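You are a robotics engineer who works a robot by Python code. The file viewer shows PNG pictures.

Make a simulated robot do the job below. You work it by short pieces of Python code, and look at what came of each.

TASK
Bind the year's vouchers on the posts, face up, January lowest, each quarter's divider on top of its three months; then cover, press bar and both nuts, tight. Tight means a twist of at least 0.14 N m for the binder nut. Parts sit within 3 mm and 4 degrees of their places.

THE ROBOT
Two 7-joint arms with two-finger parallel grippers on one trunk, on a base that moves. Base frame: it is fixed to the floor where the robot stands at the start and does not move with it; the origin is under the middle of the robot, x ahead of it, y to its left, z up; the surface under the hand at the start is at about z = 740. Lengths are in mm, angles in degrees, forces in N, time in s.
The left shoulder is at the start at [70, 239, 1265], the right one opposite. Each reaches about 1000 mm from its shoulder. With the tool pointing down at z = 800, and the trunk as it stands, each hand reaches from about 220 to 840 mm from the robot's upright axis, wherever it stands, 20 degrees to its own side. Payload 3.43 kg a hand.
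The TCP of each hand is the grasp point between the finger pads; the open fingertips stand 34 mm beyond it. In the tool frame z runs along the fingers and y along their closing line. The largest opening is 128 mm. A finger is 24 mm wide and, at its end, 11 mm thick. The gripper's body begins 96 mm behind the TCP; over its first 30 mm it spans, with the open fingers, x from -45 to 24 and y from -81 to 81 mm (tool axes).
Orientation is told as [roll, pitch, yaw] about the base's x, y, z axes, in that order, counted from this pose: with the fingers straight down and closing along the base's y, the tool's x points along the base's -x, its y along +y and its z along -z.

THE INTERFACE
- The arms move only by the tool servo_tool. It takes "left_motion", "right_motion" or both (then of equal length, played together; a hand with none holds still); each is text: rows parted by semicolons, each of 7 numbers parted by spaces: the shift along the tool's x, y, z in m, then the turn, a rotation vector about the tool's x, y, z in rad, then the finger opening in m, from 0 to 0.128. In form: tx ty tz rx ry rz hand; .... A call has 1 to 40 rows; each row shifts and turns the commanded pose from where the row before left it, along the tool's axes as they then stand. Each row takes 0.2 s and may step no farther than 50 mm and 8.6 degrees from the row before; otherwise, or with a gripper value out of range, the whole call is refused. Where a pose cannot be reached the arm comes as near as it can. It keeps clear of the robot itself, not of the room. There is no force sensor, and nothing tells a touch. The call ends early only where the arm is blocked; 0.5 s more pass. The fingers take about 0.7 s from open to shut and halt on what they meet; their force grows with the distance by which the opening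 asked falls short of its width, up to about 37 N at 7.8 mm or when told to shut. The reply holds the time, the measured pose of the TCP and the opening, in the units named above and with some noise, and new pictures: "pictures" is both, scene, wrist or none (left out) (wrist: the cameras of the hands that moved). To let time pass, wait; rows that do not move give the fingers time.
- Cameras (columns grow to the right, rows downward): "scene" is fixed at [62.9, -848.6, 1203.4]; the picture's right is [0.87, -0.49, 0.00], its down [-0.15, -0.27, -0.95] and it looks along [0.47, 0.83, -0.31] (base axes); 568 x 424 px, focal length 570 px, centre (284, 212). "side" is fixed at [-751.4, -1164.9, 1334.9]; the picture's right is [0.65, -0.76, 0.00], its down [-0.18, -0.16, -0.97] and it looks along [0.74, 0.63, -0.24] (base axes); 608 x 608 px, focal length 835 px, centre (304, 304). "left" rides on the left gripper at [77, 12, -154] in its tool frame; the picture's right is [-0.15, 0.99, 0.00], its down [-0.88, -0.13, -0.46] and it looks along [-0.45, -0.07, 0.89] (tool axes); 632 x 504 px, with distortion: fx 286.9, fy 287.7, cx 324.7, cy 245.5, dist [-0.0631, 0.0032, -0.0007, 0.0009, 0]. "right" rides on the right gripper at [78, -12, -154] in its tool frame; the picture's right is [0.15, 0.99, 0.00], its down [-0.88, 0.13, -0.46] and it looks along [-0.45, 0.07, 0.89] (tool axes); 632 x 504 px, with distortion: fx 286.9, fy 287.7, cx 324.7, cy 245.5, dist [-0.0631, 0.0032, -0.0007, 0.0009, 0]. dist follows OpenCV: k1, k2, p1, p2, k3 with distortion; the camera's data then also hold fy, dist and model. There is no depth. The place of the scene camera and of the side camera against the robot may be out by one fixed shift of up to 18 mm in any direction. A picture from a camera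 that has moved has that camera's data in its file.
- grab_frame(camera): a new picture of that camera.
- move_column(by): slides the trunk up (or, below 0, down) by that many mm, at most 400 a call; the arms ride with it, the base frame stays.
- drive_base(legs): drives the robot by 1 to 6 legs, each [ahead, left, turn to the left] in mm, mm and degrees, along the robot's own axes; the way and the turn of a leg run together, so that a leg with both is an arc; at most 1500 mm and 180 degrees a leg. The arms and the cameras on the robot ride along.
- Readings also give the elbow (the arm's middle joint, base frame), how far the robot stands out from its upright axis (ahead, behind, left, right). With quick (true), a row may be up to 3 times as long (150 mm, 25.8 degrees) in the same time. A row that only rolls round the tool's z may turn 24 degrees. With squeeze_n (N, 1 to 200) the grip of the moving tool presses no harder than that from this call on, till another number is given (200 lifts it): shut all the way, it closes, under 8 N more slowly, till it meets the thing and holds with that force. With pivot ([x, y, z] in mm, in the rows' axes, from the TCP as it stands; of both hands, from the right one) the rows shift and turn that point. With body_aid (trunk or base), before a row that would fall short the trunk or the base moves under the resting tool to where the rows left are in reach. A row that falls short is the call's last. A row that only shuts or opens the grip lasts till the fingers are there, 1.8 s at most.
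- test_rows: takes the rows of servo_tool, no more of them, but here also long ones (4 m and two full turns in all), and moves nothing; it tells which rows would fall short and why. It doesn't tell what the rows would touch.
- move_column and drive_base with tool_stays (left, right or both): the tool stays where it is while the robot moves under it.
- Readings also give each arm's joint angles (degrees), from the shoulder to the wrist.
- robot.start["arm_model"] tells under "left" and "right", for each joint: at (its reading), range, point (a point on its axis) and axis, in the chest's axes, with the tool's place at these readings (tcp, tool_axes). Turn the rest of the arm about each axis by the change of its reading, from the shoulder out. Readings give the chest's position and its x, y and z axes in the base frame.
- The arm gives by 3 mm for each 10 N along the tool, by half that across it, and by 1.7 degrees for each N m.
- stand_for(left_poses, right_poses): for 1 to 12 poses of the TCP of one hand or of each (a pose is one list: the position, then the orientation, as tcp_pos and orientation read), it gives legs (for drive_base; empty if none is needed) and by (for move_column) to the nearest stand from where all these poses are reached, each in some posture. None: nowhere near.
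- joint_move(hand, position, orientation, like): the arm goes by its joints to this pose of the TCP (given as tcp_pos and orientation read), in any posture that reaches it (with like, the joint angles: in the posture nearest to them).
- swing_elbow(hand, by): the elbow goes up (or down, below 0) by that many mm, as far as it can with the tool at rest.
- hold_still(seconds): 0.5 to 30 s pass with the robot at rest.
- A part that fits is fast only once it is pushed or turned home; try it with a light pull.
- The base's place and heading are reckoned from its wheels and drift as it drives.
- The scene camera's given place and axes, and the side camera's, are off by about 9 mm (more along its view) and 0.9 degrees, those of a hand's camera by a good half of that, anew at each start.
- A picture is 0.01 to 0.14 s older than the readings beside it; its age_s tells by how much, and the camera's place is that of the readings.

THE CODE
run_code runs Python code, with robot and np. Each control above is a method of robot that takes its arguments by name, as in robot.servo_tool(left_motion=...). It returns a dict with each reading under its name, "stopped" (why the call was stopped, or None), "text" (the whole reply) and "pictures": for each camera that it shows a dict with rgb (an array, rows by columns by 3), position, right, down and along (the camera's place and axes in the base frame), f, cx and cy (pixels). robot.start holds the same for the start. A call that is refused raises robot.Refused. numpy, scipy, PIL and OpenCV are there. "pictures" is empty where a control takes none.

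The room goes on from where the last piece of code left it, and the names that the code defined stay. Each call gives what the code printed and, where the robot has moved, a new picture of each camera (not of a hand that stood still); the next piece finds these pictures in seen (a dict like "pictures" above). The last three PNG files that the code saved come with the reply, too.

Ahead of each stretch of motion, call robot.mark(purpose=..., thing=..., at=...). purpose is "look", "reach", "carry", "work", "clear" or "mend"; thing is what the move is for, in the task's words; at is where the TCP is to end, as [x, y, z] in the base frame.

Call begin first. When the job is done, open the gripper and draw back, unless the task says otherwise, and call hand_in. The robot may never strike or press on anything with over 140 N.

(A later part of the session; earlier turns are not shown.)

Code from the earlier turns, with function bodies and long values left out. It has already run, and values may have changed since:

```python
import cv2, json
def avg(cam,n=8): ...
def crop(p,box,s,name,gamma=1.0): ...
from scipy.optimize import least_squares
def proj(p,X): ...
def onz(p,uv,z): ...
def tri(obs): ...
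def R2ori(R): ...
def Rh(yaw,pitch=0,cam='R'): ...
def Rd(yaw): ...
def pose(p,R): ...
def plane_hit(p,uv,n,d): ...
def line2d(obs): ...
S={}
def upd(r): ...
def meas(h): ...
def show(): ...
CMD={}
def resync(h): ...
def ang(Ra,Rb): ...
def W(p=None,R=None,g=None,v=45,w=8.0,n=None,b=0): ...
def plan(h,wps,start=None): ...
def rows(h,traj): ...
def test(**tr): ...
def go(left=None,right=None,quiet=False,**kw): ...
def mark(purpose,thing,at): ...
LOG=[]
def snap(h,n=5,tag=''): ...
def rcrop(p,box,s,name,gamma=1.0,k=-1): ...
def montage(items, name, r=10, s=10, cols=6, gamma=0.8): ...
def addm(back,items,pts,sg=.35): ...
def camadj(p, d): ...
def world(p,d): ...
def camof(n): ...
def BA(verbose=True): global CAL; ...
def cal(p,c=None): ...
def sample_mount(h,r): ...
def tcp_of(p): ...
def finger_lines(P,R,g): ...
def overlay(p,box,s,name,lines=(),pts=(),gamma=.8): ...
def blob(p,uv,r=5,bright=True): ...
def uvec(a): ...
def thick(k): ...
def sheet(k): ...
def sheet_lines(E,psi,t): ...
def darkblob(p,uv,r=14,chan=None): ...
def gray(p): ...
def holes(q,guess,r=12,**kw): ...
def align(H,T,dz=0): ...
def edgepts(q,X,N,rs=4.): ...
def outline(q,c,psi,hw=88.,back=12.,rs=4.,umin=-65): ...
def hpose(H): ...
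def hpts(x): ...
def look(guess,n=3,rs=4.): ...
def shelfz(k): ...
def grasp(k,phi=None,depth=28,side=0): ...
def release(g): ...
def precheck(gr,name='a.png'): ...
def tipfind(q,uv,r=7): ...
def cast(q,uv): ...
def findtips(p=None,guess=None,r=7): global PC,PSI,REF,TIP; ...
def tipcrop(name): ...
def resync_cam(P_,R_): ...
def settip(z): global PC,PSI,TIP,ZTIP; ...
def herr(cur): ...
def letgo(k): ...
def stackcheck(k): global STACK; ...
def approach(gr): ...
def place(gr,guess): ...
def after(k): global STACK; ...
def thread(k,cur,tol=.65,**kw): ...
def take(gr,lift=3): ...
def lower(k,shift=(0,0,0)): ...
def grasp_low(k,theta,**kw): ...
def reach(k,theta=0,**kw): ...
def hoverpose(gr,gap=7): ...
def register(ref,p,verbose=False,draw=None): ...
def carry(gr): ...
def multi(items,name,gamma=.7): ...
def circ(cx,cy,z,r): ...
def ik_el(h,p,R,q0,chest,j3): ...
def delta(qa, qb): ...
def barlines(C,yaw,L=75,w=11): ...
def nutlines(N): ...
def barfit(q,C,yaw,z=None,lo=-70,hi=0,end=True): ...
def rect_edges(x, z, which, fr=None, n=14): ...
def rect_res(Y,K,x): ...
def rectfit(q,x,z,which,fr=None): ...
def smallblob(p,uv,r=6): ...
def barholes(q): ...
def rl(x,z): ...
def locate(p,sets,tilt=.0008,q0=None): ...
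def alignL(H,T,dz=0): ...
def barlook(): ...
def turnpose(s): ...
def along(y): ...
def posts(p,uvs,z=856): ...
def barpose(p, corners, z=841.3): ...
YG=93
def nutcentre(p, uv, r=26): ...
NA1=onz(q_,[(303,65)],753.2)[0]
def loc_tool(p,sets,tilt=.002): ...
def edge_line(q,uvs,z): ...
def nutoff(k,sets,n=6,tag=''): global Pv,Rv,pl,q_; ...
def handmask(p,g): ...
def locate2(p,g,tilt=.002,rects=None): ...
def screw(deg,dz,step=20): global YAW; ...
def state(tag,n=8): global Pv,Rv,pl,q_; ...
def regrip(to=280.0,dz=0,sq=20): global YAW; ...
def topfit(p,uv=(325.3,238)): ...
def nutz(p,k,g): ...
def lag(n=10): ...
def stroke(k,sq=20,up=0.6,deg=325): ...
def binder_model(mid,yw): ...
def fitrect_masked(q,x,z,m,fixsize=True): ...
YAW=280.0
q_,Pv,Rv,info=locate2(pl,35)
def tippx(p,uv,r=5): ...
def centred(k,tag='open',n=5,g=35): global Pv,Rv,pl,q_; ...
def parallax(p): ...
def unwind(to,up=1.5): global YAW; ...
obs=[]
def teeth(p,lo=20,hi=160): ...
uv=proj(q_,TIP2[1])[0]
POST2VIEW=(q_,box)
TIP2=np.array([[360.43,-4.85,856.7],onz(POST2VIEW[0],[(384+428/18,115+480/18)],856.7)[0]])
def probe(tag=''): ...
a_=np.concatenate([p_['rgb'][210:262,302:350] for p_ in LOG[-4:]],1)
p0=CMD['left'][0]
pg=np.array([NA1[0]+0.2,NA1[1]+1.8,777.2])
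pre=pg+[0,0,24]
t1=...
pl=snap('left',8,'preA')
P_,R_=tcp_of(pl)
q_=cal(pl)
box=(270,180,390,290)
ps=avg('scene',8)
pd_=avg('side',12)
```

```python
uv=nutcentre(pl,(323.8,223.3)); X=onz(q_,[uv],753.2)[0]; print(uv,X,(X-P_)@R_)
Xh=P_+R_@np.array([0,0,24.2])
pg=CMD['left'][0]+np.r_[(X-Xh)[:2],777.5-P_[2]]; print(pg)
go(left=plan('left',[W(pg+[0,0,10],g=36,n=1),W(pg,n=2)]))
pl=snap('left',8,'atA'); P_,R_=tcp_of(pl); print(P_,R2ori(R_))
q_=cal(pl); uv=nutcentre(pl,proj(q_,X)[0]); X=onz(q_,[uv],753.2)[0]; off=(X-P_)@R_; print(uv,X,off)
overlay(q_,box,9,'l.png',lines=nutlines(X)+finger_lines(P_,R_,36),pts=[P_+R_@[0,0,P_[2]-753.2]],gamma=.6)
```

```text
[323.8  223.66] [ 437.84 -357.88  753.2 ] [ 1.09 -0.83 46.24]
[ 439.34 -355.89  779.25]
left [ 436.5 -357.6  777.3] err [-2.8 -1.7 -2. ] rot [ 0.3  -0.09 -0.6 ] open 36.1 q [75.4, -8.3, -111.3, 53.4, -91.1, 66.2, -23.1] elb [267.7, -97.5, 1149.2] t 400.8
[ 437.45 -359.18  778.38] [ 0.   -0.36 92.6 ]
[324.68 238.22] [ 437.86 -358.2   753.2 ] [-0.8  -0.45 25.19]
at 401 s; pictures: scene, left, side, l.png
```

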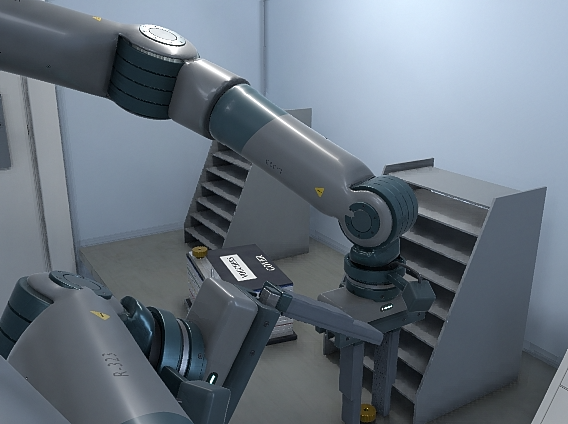

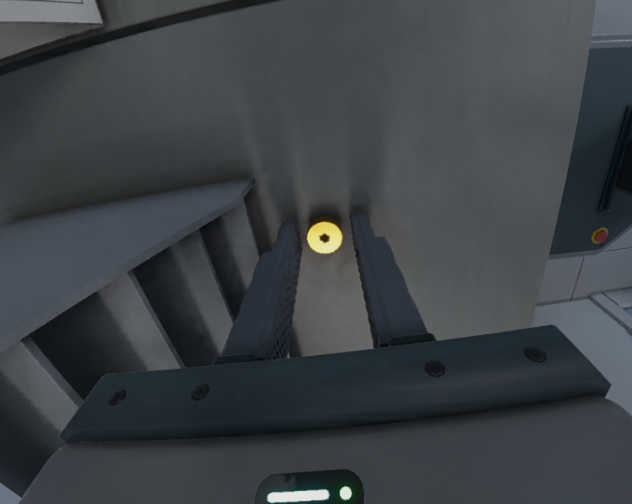

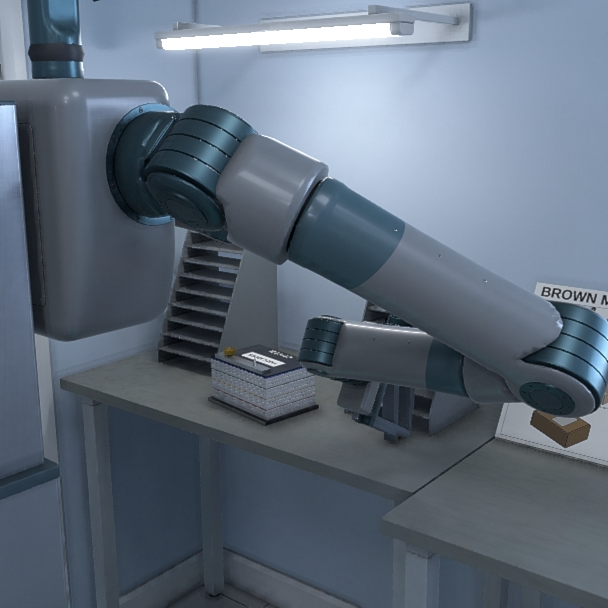

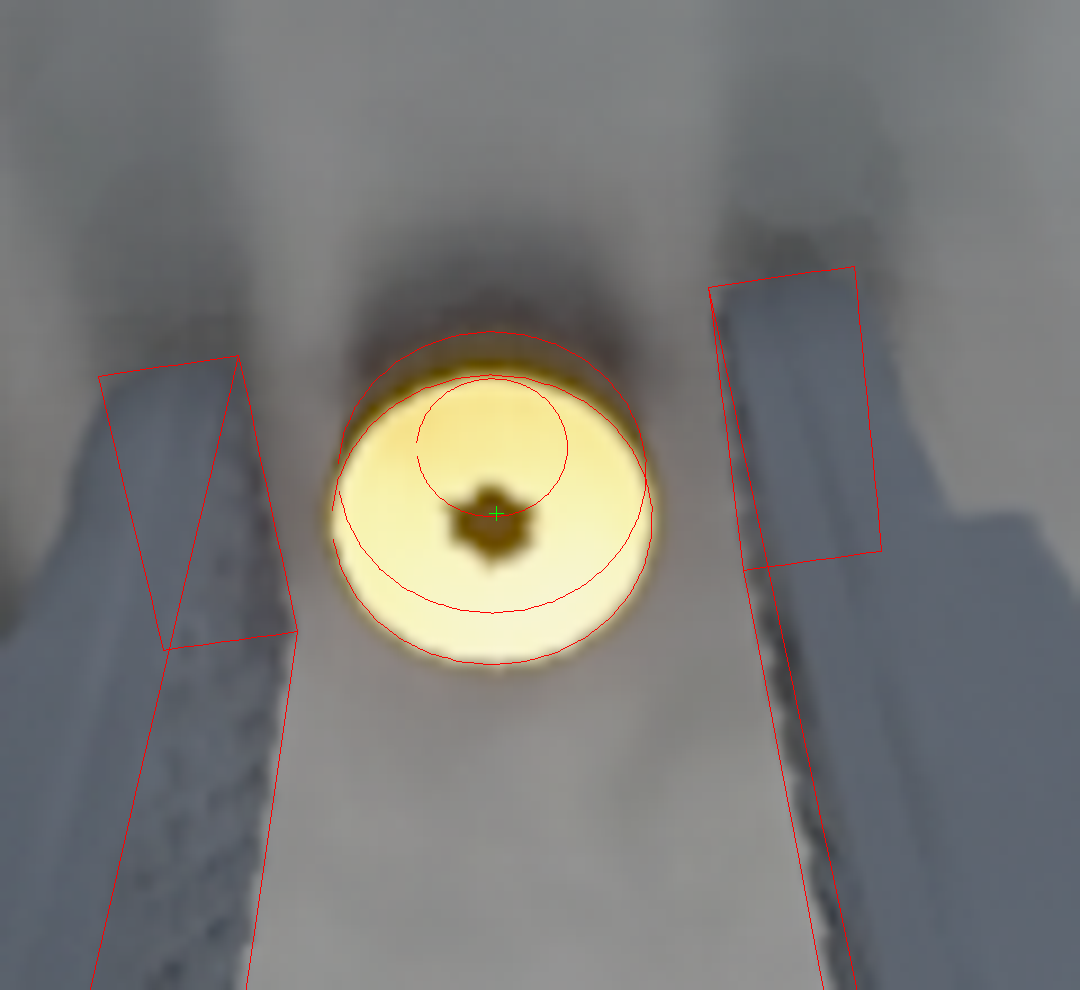

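```python
go(left=plan('left',[W(g=10,n=1)]),quiet=True); print(S['left_opening'])
pgrip=snap('left',8,'gripA'); P_,R_=tcp_of(pgrip)
uv0=nutcentre(pgrip,(325.3,238)); X=onz(cal(pgrip),[uv0],753.2)[0]; NUTT=(X-P_)@R_; print(uv0,NUTT)
hov=TIP2[1]+[-1.0,0.5,NUTT[2]+13.7+4]
mark('carry','second nut',TIP2[1]+[0,0,32])
p0=CMD['left'][0]
t1=plan('left',[W(p0+[-2,0,22],n=1),W(p0+[-12,6,95],Rd(100),n=2,b=1),W((415,-315,912),Rd(125),n=3,b=1),W(hov+[0,0,12],Rd(256),n=16,b=1),W(hov,Rd(272),n=2)])
test(left=t1)
go(left=t1); YAW=272.0
def nutoff2(k,n=8,tag=''):
    global pl,q_,Pv,Rv
    pl=snap('left',n,tag); q_,Pv,Rv,info=locate2(pl,22.4)
    nb=Pv+Rv@(NUTT+[0,0,13.7]); d=TIP2[k]-nb
    print(info,'tcp vis',Pv,R2ori(Rv),'| tip-boss',d,'| hole px',nutcentre(pl,uv0),'| cmd',CMD['left'][0]); return d
d=nutoff2(1,tag='hov2')
overlay(q_,(220,90,440,320),4.8,'l.png',pts=list(TIP2)+[TIP2[1]-[0,0,13.7]],gamma=.7)
```

```text
22.8
[325.49 238.29] [-0.59  0.13 24.48]
left 24 every row is in reach
left [349.5 -83.7 896.5] err [ 0.  -0.1 -2.4] rot [ 0.2   0.01 -0.5 ] open 22.8 q [90.3, 33.7, -112.7, 108.5, -97.5, 68.6, 167.3] elb [235.7, 211.4, 1262.7] t 406.7
([24, 24, 20, 24], 0.012, array([2.1, 1.1, 1.7])) tcp vis [350.37 -83.65 898.96] [  0.11   0.03 -88.76] | tip-boss [-0.1   0.12 -4.08] | hole px [325.39 238.14] | cmd [349.49 -83.6  898.88]
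at 407 s; pictures: scene, left, side, l.png
```

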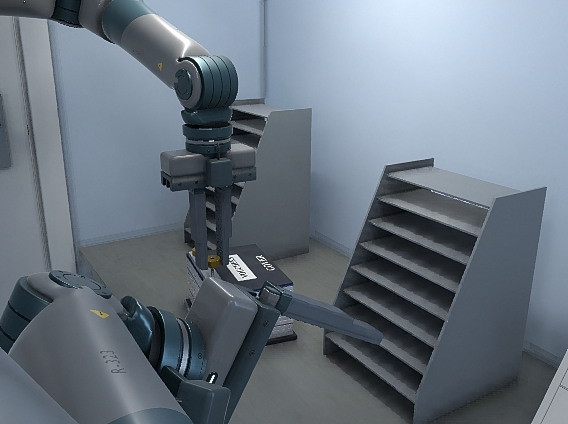

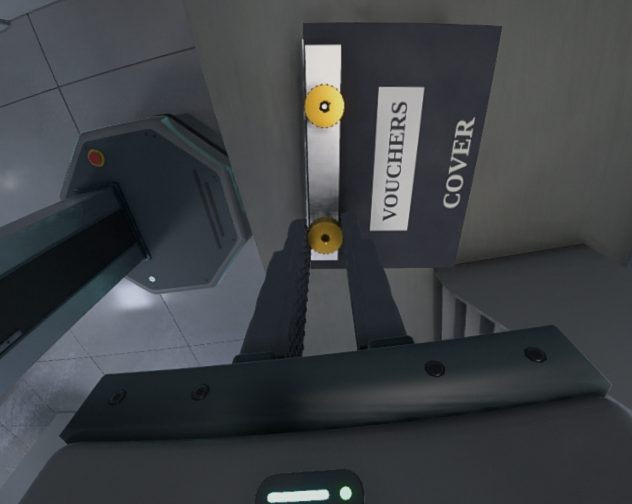

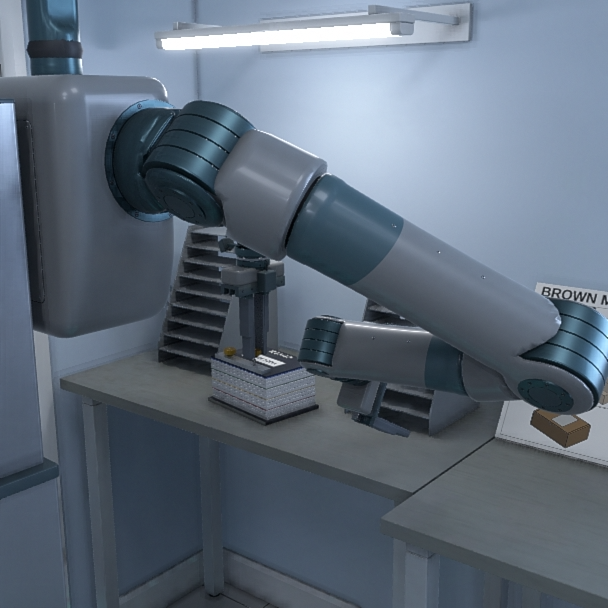

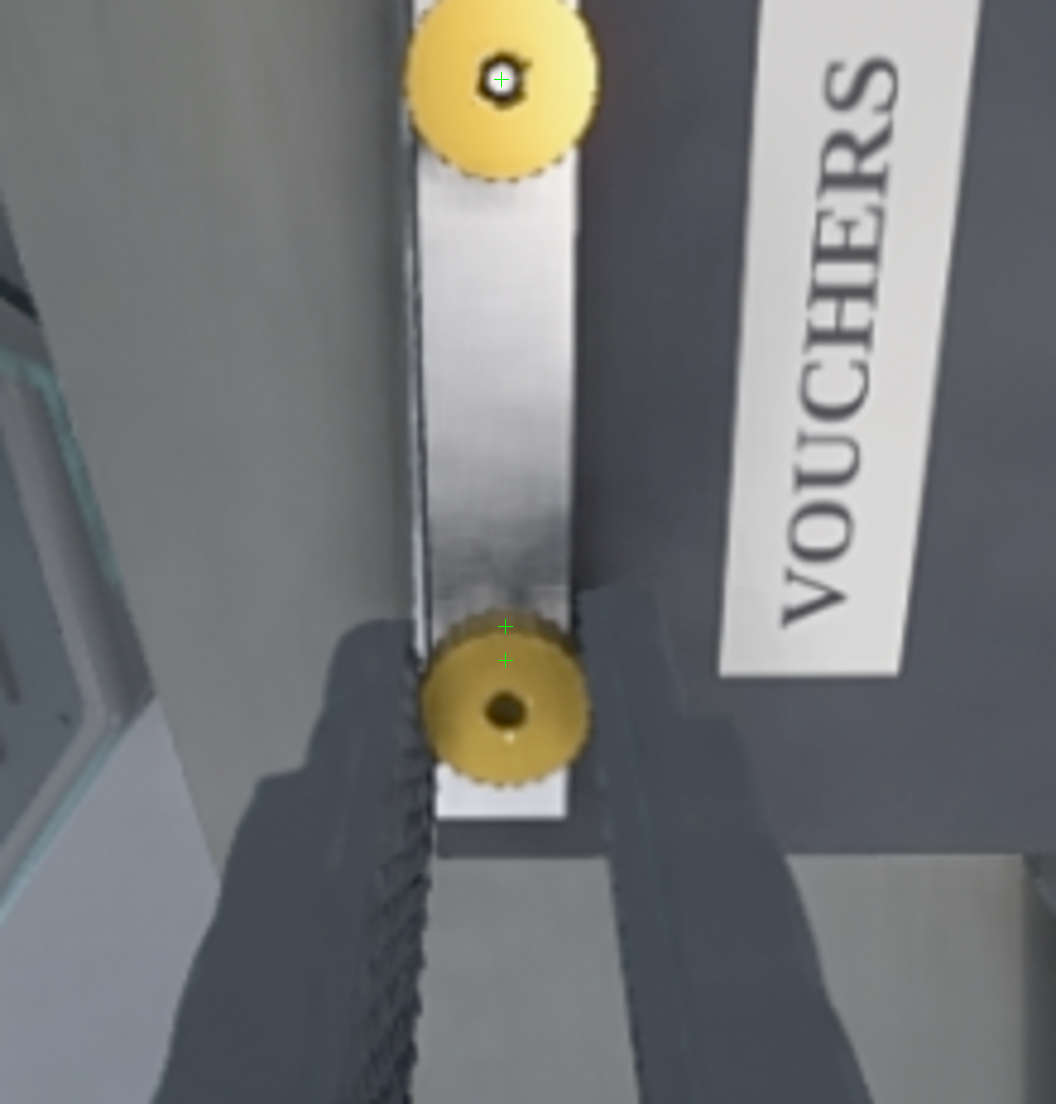

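```python
p0=CMD['left'][0]
go(left=plan('left',[W(p0+[0,0.1,-3],n=1),W(p0+[0,0.1,-12.8],n=5)]))
d=nutoff2(1,tag='on2')
crop(pl,(270,180,390,290),9,'l.png',gamma=.7)
ps=avg('scene',8); crop(ps,(180,230,250,300),13,'s.png',gamma=.7)
```

```text
left [347.5 -84.  885.3] err [-2.  -0.5 -0.8] rot [ 0.2   0.01 -0.7 ] open 22.4 q [89.1, 33.5, -113.0, 107.8, -98.4, 68.0, 167.1] elb [237.5, 210.9, 1252.2] t 408.0
([23, 24, 20, 24], 0.018, array([0.7, 1.2, 1.6])) tcp vis [349.95 -83.65 887.3 ] [ -0.09  -0.05 -88.53] | tip-boss [0.45 0.17 7.58] | hole px [325.34 237.58] | cmd [349.49 -83.5  886.08]
at 408 s; pictures: scene, left, side, l.png, s.png
```

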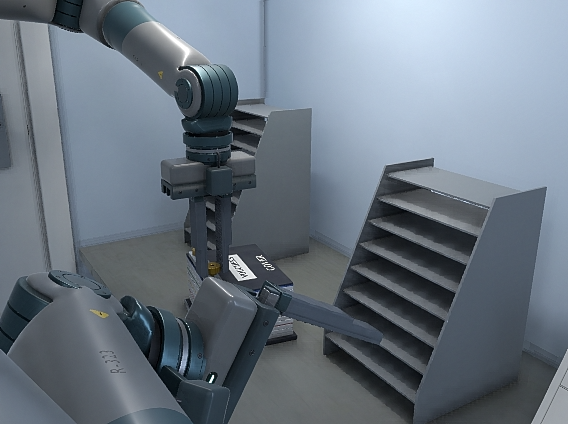

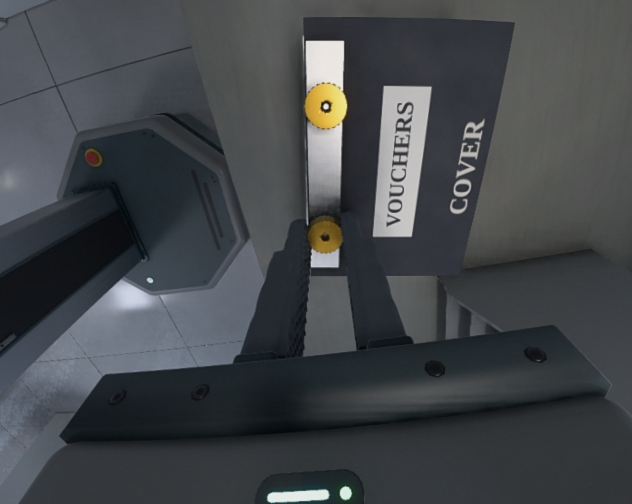

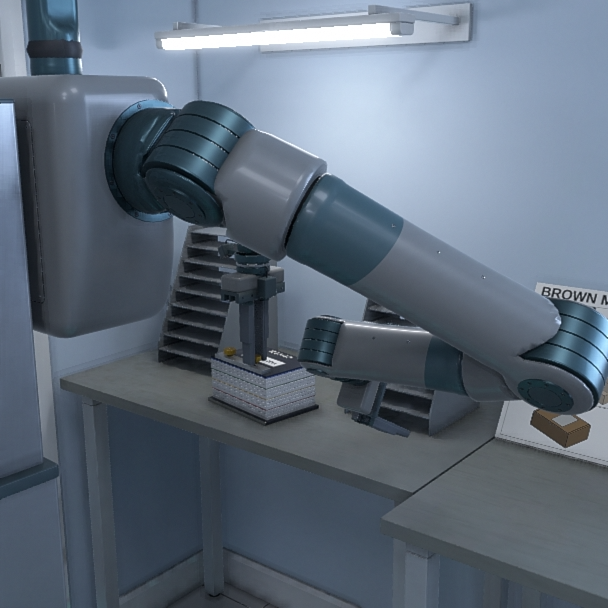

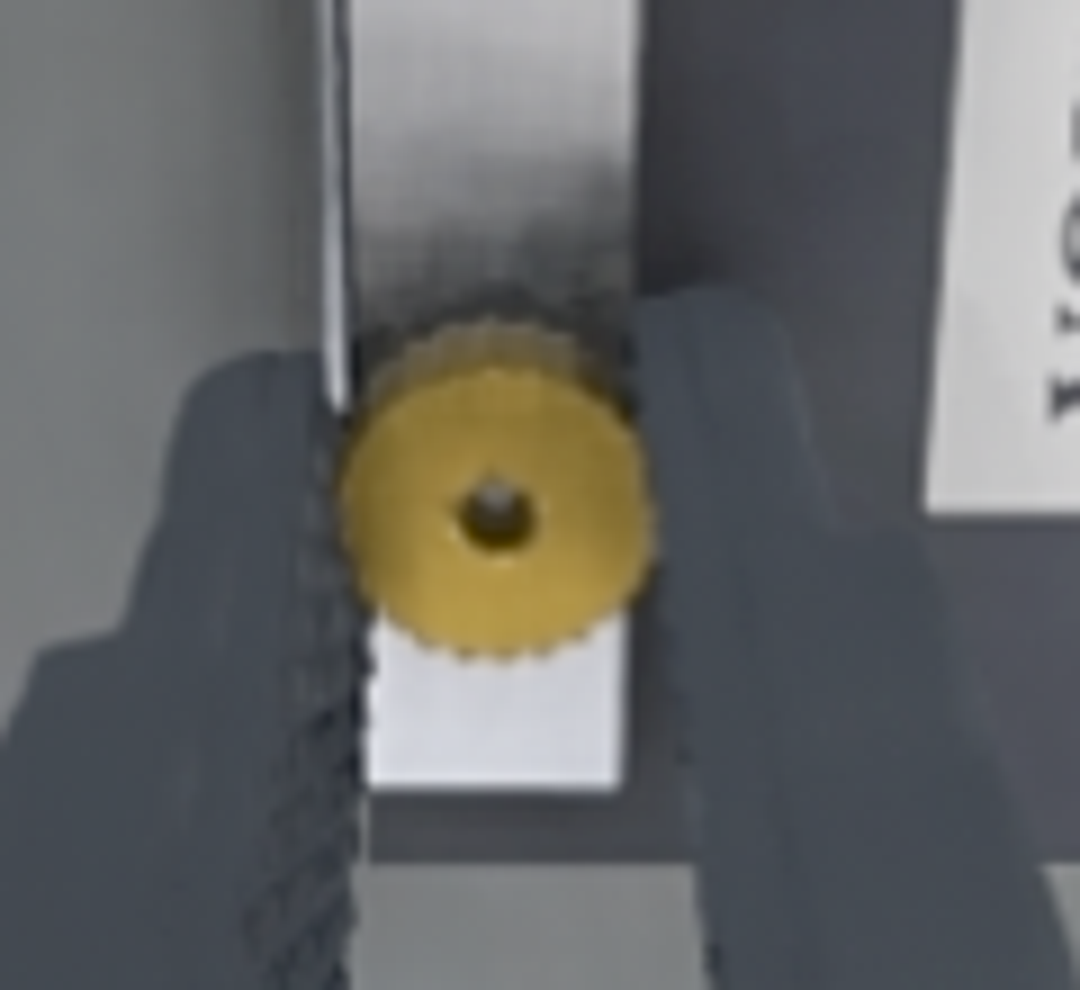

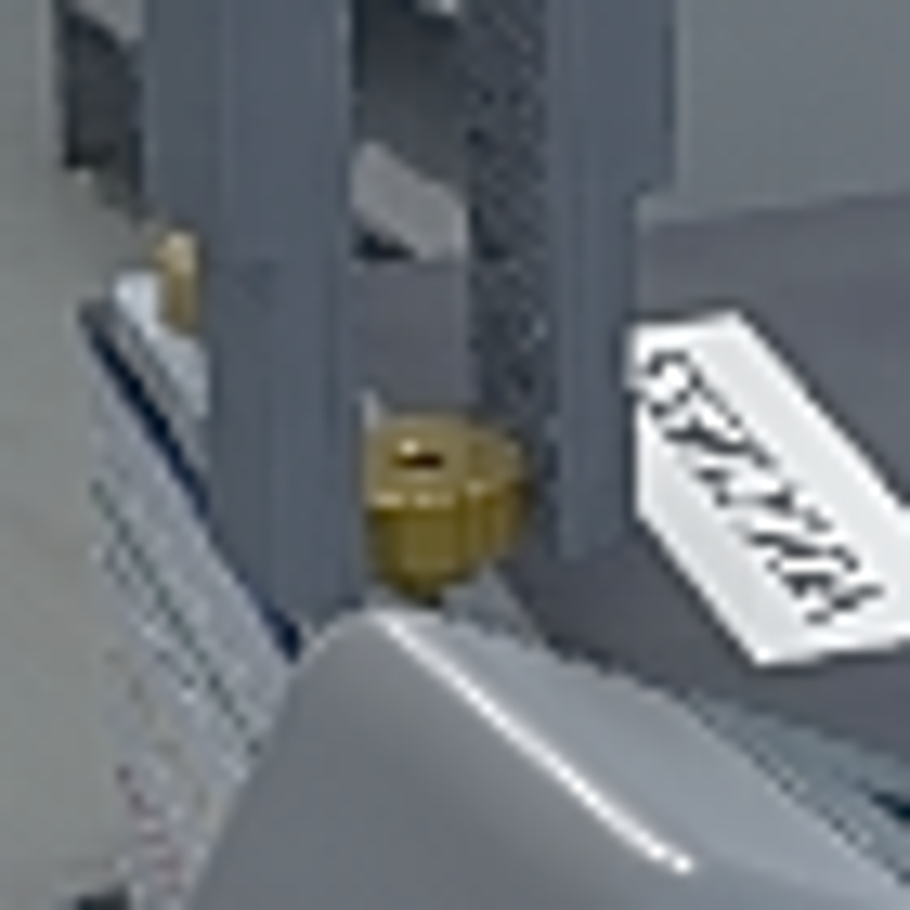

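```python
mark('work','second nut (screw down tight)',[350.5,-84.1,882.5])
def endcheck():
    p_,l=lag(8); v=locate2(p_,22.4); print('END yaw %.0f lag %.2f open %.1f'%(YAW,l,S['left_opening']),'vis',v[1],v[3],parallax(p_)[1:]); return l
def regrip2(k,ztarget,to=272.0):
    # the height is set from the last picture, on the way round
    v=locate2(LOG[-1],22.4); 
    unwind(to,float(np.clip(ztarget-CMD['left'][0][2]-ZOFF,-1.5,3)))
    off=centred(k)
    globals()['ZOFF']=Pv[2]-CMD['left'][0][2]
    if Pv[2]<880.5: raise RuntimeError('too low')
    if np.hypot(*off[:2])>1.3:
        go(left=plan('left',[W(CMD['left'][0]+np.r_[(TIP2[k]-Pv)[:2]*.8,0],n=1)]),quiet=True); print('   recentred')
    go(left=plan('left',[W(g=0,n=1)]),quiet=True)
    if not 21<S['left_opening']<25: raise RuntimeError('bad grip')
ZOFF=0.0
screw(-330,-0.6,20); endcheck()
regrip2(1,886.0); screw(-330,-0.7,23.6); endcheck()
crop(LOG[-2],(270,180,390,290),9,'l0.png',gamma=.7); crop(LOG[-1],(270,180,390,290),9,'l.png',gamma=.7)
```

```text
left [349.2 -85.  884.7] err [-0.3 -1.5 -0.8] rot [ 0.   0.  -0.4] open 22.0 q [98.4, 29.5, -125.9, 108.2, -93.1, 57.6, -161.4] elb [249.8, 184.2, 1303.6] t 411.9
END yaw -58 lag -0.23 open 22.0 vis [349.67 -83.79 886.23] ([18, 23, 0, 24], 0.011, array([ 0.3, -0.4,  0.5])) ('h 4.43', array([325.31, 235.14]))
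open ([21, 24, 11, 24], 0.018, array([ 0.7,  1.1, -0.1])) tcp vis [350.21 -84.   886.58] nut in tool [-0.1   0.19 29.88] yaw err -0.06 | z 860.46  side 0.54  r@860 11.62  tcpz 886.58
left [349.6 -84.  885.1] err [ 0.1 -0.5 -0.2] rot [ 0.14 -0.03 -0.6 ] open 23.4 q [97.5, 29.6, -125.3, 107.8, -93.7, 58.0, -161.7] elb [249.5, 184.9, 1300.2] t 420.2
END yaw -58 lag -0.50 open 23.4 vis [349.79 -84.06 886.17] ([18, 23, 0, 24], 0.013, array([-0.6,  0.7,  1.6])) ('h 3.90', array([325.18, 234.89]))
at 420 s; pictures: scene, left, side, l0.png, l.png
```

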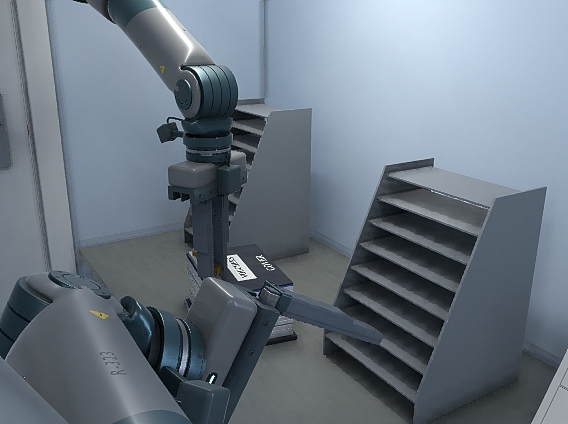

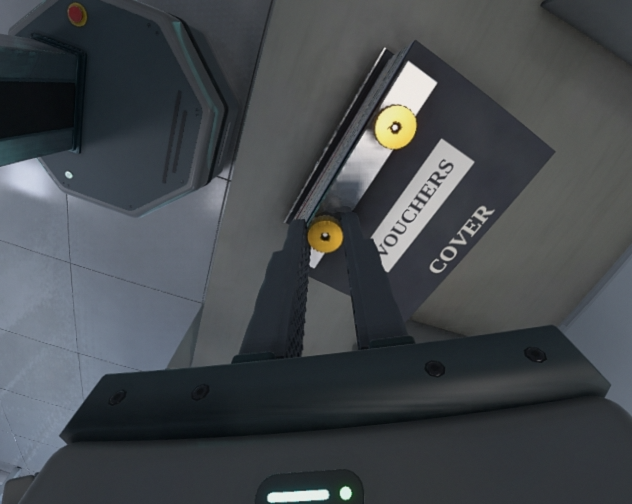

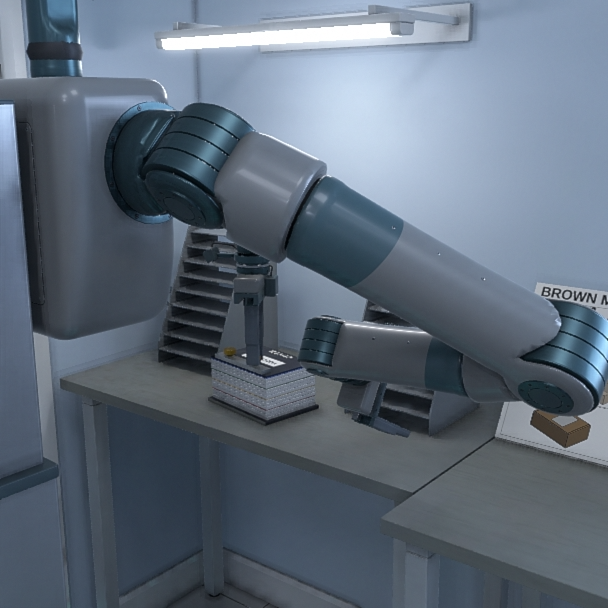

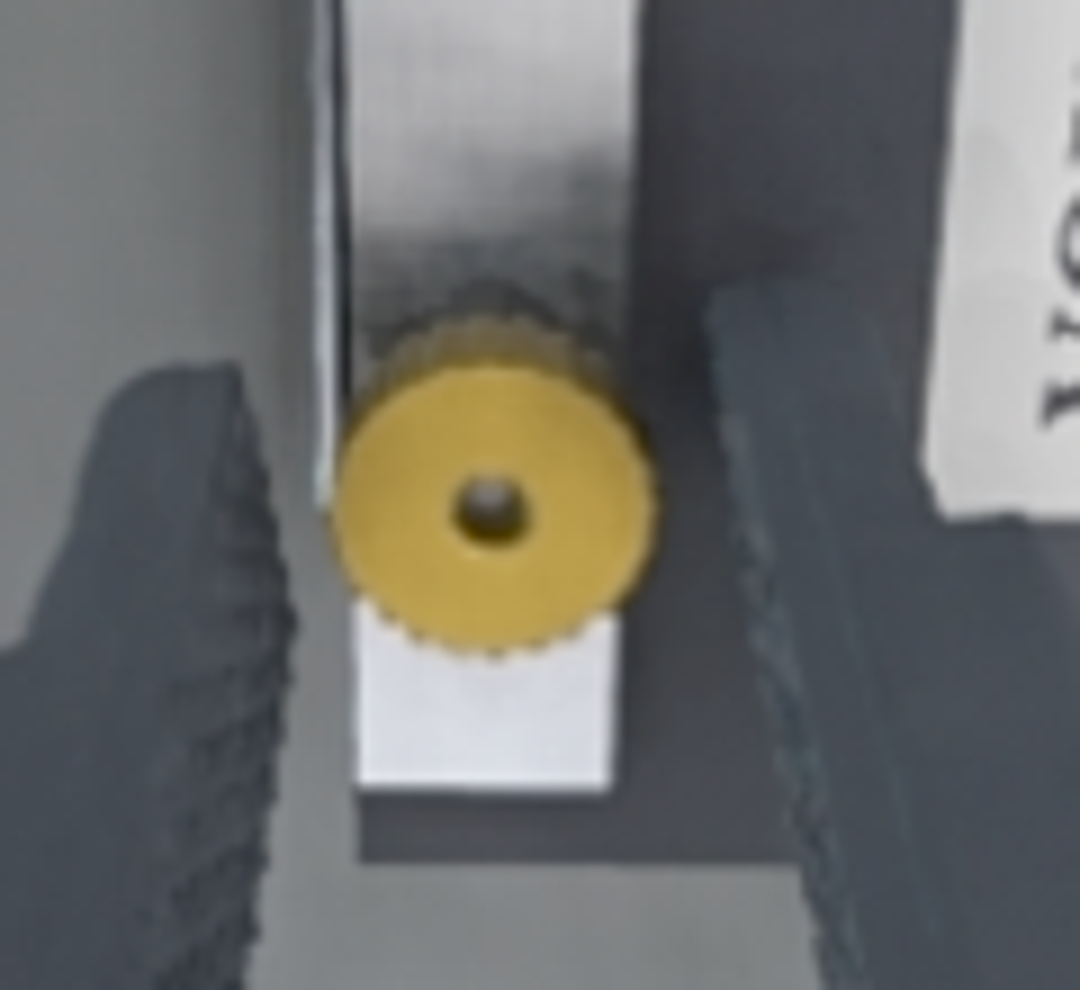

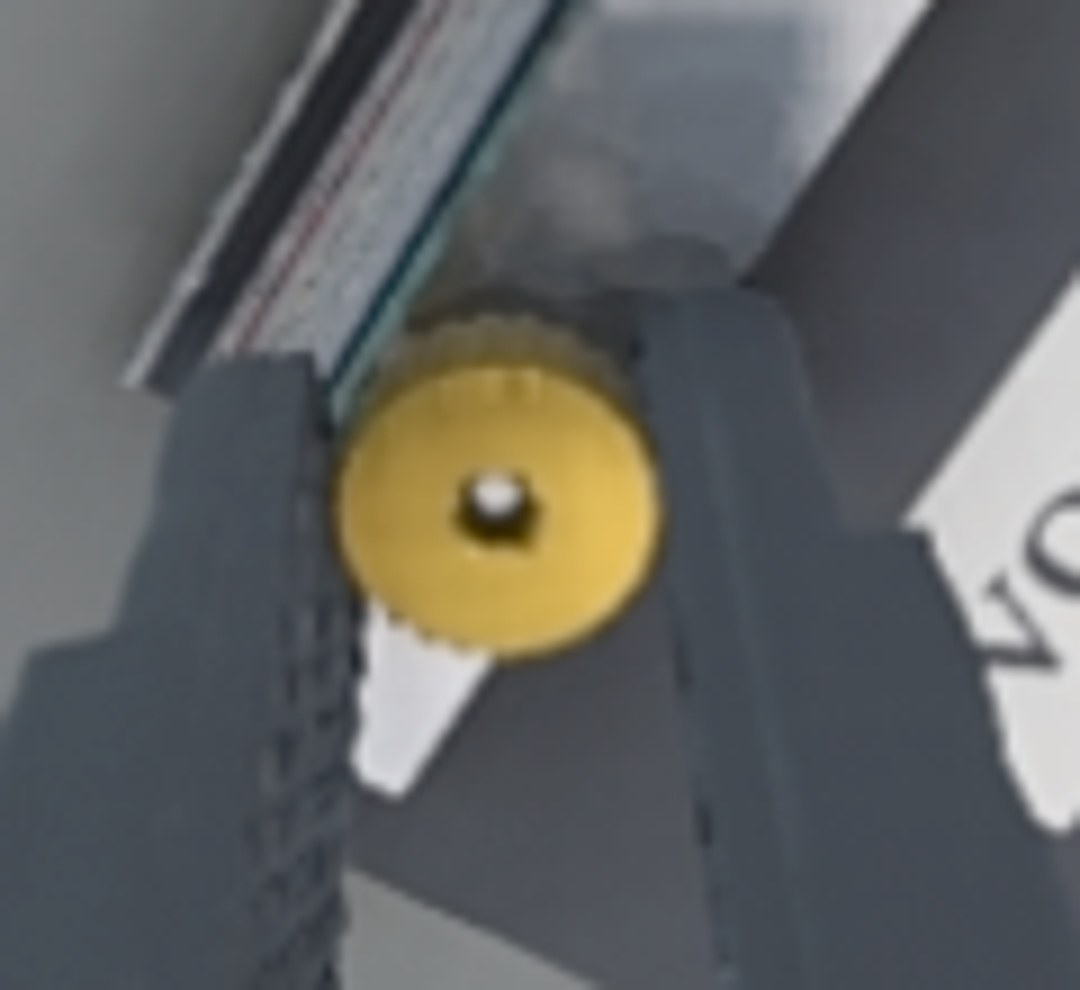

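```python
for zt in (885.0,884.3,883.6):
    regrip2(1,zt); screw(-330,-0.7,23.6); l=endcheck()
    if l>0.05: break
crop(LOG[-2],(270,180,390,290),9,'l0.png',gamma=.7); crop(LOG[-1],(270,180,390,290),9,'l.png',gamma=.7)
```

```text
open ([21, 24, 12, 24], 0.023, array([ 0.8,  1. , -0.2])) tcp vis [349.69 -84.02 884.68] nut in tool [-0.29  0.71 27.98] yaw err 0.01 | z 859.91  side 0.62  r@860 11.53  tcpz 884.68
left [348.5 -85.1 882. ] err [-1.  -1.6 -1.7] rot [ 0.09  0.05 -0.5 ] open 23.9 q [97.3, 29.1, -126.3, 107.5, -94.0, 56.9, -161.2] elb [249.4, 181.7, 1305.0] t 428.3
END yaw -58 lag -0.33 open 23.9 vis [349.8  -84.24 883.83] ([18, 23, 0, 24], 0.015, array([-0.4,  1. , -0.2])) ('h 3.59', array([325.26, 235.88]))
open ([21, 24, 12, 24], 0.021, array([0.6, 1.9, 0.6])) tcp vis [349.99 -84.3  883.74] nut in tool [ 0.14  0.5  27.04] yaw err -0.23 | z 859.20  side 0.45  r@860 11.51  tcpz 883.74
left [349.2 -84.4 881.9] err [-0.3 -0.9 -1.4] rot [ 0.19 -0.12 -0.4 ] open 22.3 q [97.6, 29.3, -125.8, 107.8, -93.9, 57.5, -161.1] elb [248.3, 180.6, 1301.1] t 436.4
END yaw -58 lag -0.23 open 22.3 vis [349.81 -84.27 882.83] ([18, 23, 0, 24], 0.018, array([-0. , -1.1,  0.5])) ('h 2.75', array([325.31, 236.36]))
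open ([20, 24, 11, 24], 0.019, array([1.1, 0.5, 1.7])) tcp vis [350.23 -84.   882.81] nut in tool [-0.25  0.1  26.11] yaw err 0.13 | z 858.42  side 0.59  r@860 11.46  tcpz 882.81
left [349.7 -85.6 879.9] err [ 0.2 -2.1 -3.3] rot [0.25 0.16 0.2 ] open 23.5 q [97.4, 28.8, -126.5, 107.2, -93.8, 56.8, -160.6] elb [252.9, 180.2, 1305.7] t 444.4
END yaw -58 lag 0.41 open 23.5 vis [350.1  -84.63 881.95] ([18, 23, 0, 24], 0.013, array([-0.9,  0.8,  1.2])) ('h 2.46', array([325.22, 236.55]))
at 444 s; pictures: scene, left, side, l0.png, l.png
```

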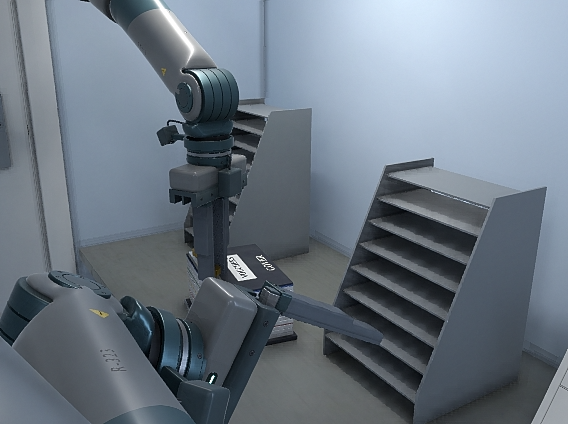

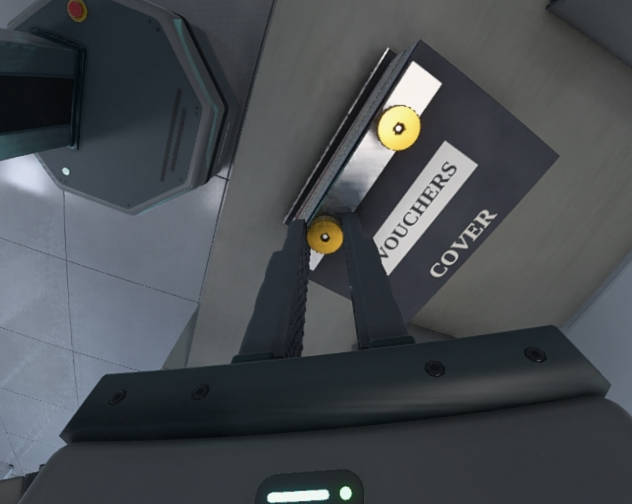

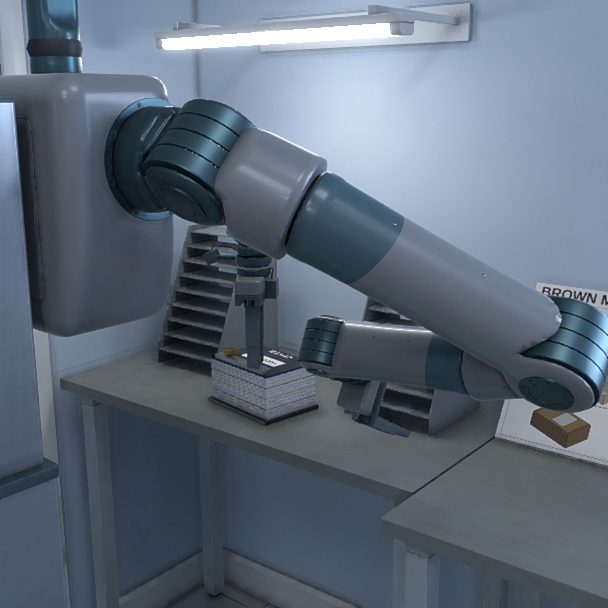

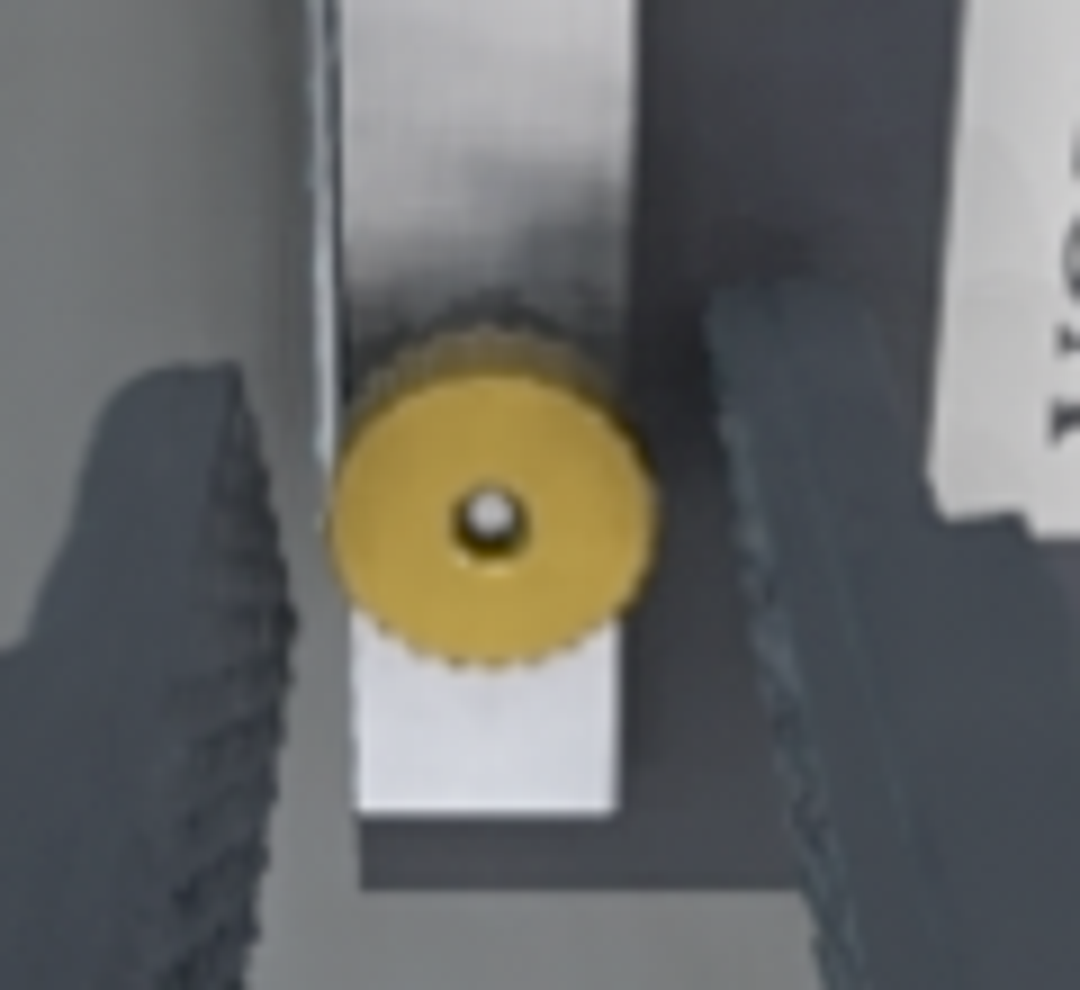

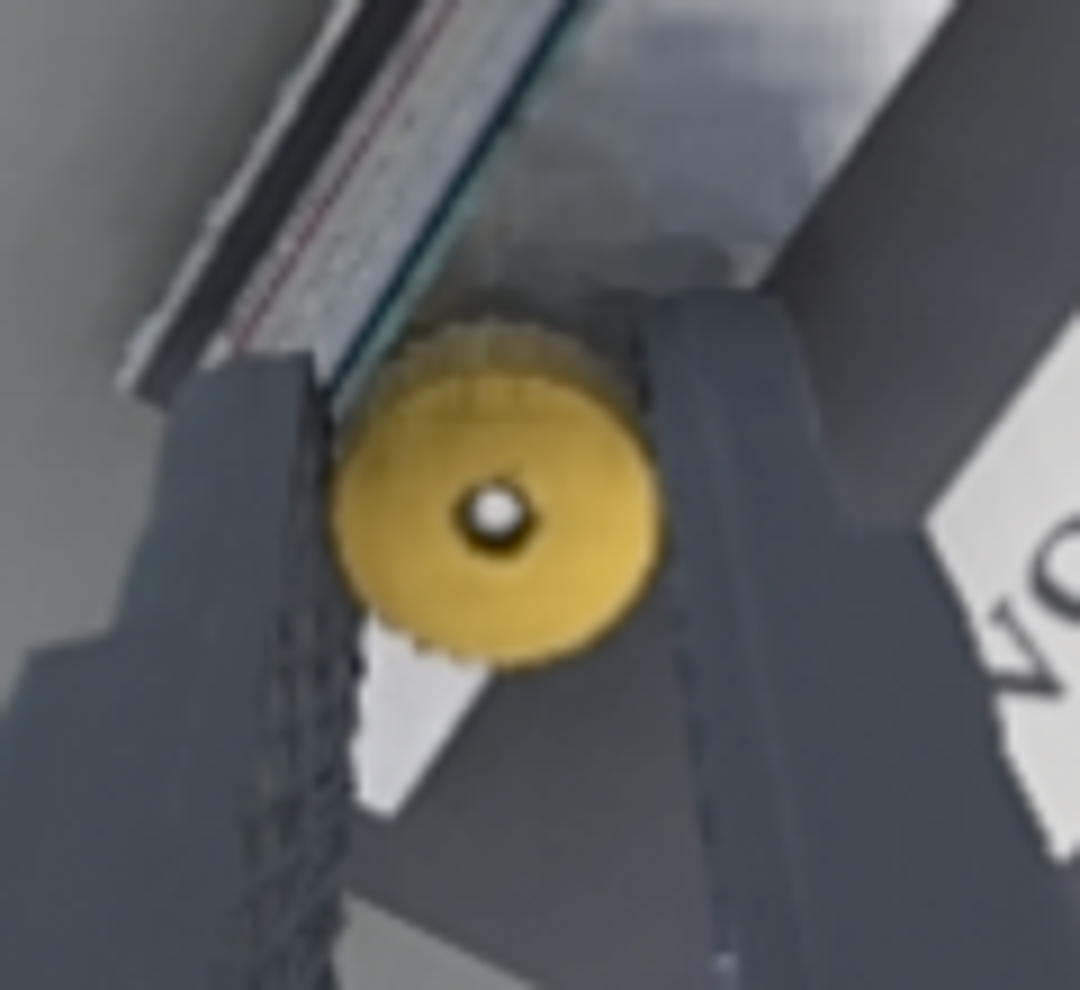

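```python
t=teeth(LOG[-1])[25]; print('teeth before %.1f @ %.1f'%(abs(t),np.degrees(np.angle(t))/25))
screw(-7,0,3.5); probe('last twist')
go(left=plan('left',[W(g=38,n=1)]),quiet=True)
p0=CMD['left'][0]; p1=np.array([358.9,-3.9,882.8])
mark('reach','first nut (try it again)',p1)
t1=plan('left',[W(p0+[0,0,10],Rd(-58),n=1),W(p0+[1,4,24],Rd(-50),n=1,b=1),W(p1+[-1,-4,24],Rd(-17),n=4,b=1),W(p1+[0,0,12],Rd(-9),n=1),W(p1,Rd(-2),n=2)])
go(left=t1); YAW=-2.0
pl=snap('left',6,'open'); print(parallax(pl)); q_,Pv,Rv,info=locate2(pl,38); print(Pv,info,(TIP2[0]-Pv)@Rv)
crop(pl,(270,180,390,290),9,'l.png',gamma=.7)
```

```text
teeth before 4.8 @ -4.4
left [349.5 -85.6 879.9] err [ 0.  -2.1 -3.3] rot [-0.05 -0.13  0.  ] open 23.8 q [97.3, 29.0, -126.5, 107.5, -94.2, 56.6, -167.5] elb [250.1, 181.6, 1304.1] t 445.2
last twist yaw -65 lag 0.04 open 23.8 teeth 5.8 @ 4.1 deg (of 14.4) ('h 1.82', array([325.21, 236.45])) vis [349.91 -84.56 881.87] yaw 0.57 fit 0.011
left [358.7  -5.3 879.5] err [-0.2 -1.4 -3.3] rot [ 0.31  0.19 -0.2 ] open 37.9 q [96.3, 39.8, -123.3, 107.3, -94.4, 60.8, -115.3] elb [209.4, 249.9, 1285.2] t 448.0
(array([0.97, 0.09]), 'h 2.26', array([325.79, 239.88]))
[358.49  -4.89 881.71] ([12, 9, 24, 24], 0.023, array([-0.1,  1.7,  1.1])) [-2.   -0.01 25.  ]
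at 448 s; pictures: scene, left, side, l.png
```

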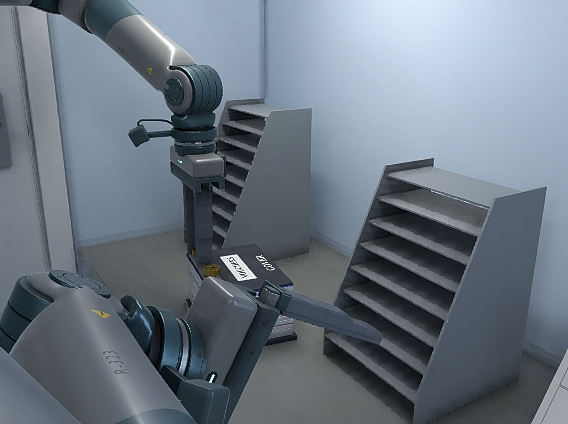

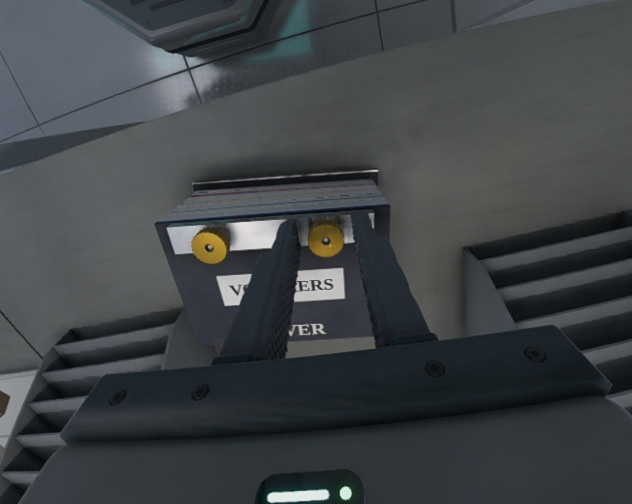

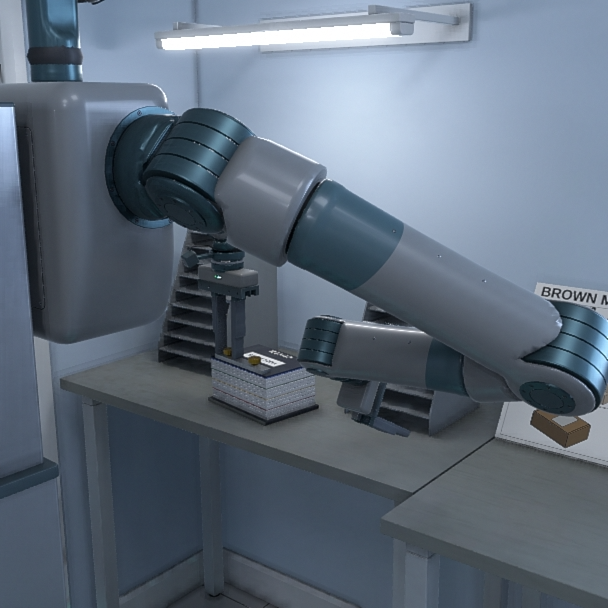

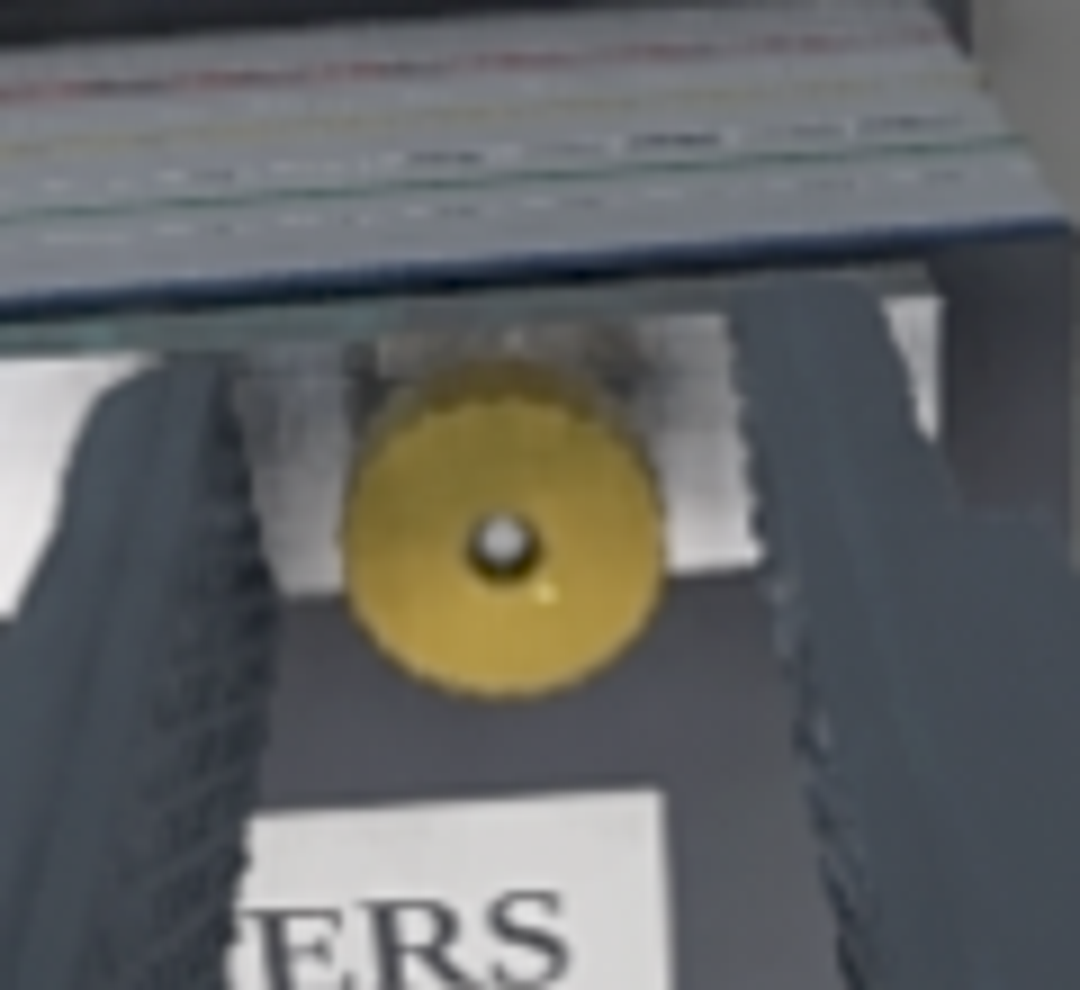

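```python
mark('work','first nut (tight)',[360.4,-4.9,882.5])
go(left=plan('left',[W(CMD['left'][0]+[1.9,0,0.4],g=32,n=1)]),quiet=True)
go(left=plan('left',[W(g=0,n=1)]),quiet=True)
probe('grip')
screw(-21,0,7); probe()
screw(-21,0,7); probe()
a_=np.concatenate([p_['rgb'][210:262,302:350] for p_ in LOG[-3:]],1); crop(a_,(0,0,144,52),9,'l.png',gamma=.6)
```

```text
grip yaw -2 lag -0.04 open 23.8 teeth 1.2 @ -1.0 deg (of 14.4) ('h 2.43', array([325.22, 236.82])) vis [360.44  -4.76 882.1 ] yaw 0.03 fit 0.016
left [360.8  -6.3 879.6] err [ 0.  -2.4 -3.6] rot [ 0.17  0.15 -0.  ] open 22.1 q [96.7, 39.3, -124.2, 106.8, -93.9, 60.0, -136.3] elb [213.5, 246.2, 1290.0] t 450.8
 yaw -23 lag 0.21 open 22.1 teeth 1.3 @ 4.4 deg (of 14.4) ('h 2.30', array([324.97, 236.24])) vis [361.34  -5.57 881.42] yaw 0.37 fit 0.007
left [361.2  -6.2 880.9] err [ 0.4 -2.3 -2.3] rot [ 0.14  0.14 -0.  ] open 23.7 q [96.6, 39.3, -124.0, 106.7, -93.9, 60.2, -157.4] elb [212.7, 246.8, 1290.2] t 452.4
 yaw -44 lag 0.08 open 23.7 teeth 3.6 @ 1.6 deg (of 14.4) ('h 2.36', array([324.91, 235.65])) vis [361.33  -5.62 881.93] yaw -0.01 fit 0.017
at 452 s; pictures: scene, left, side, l.png
```

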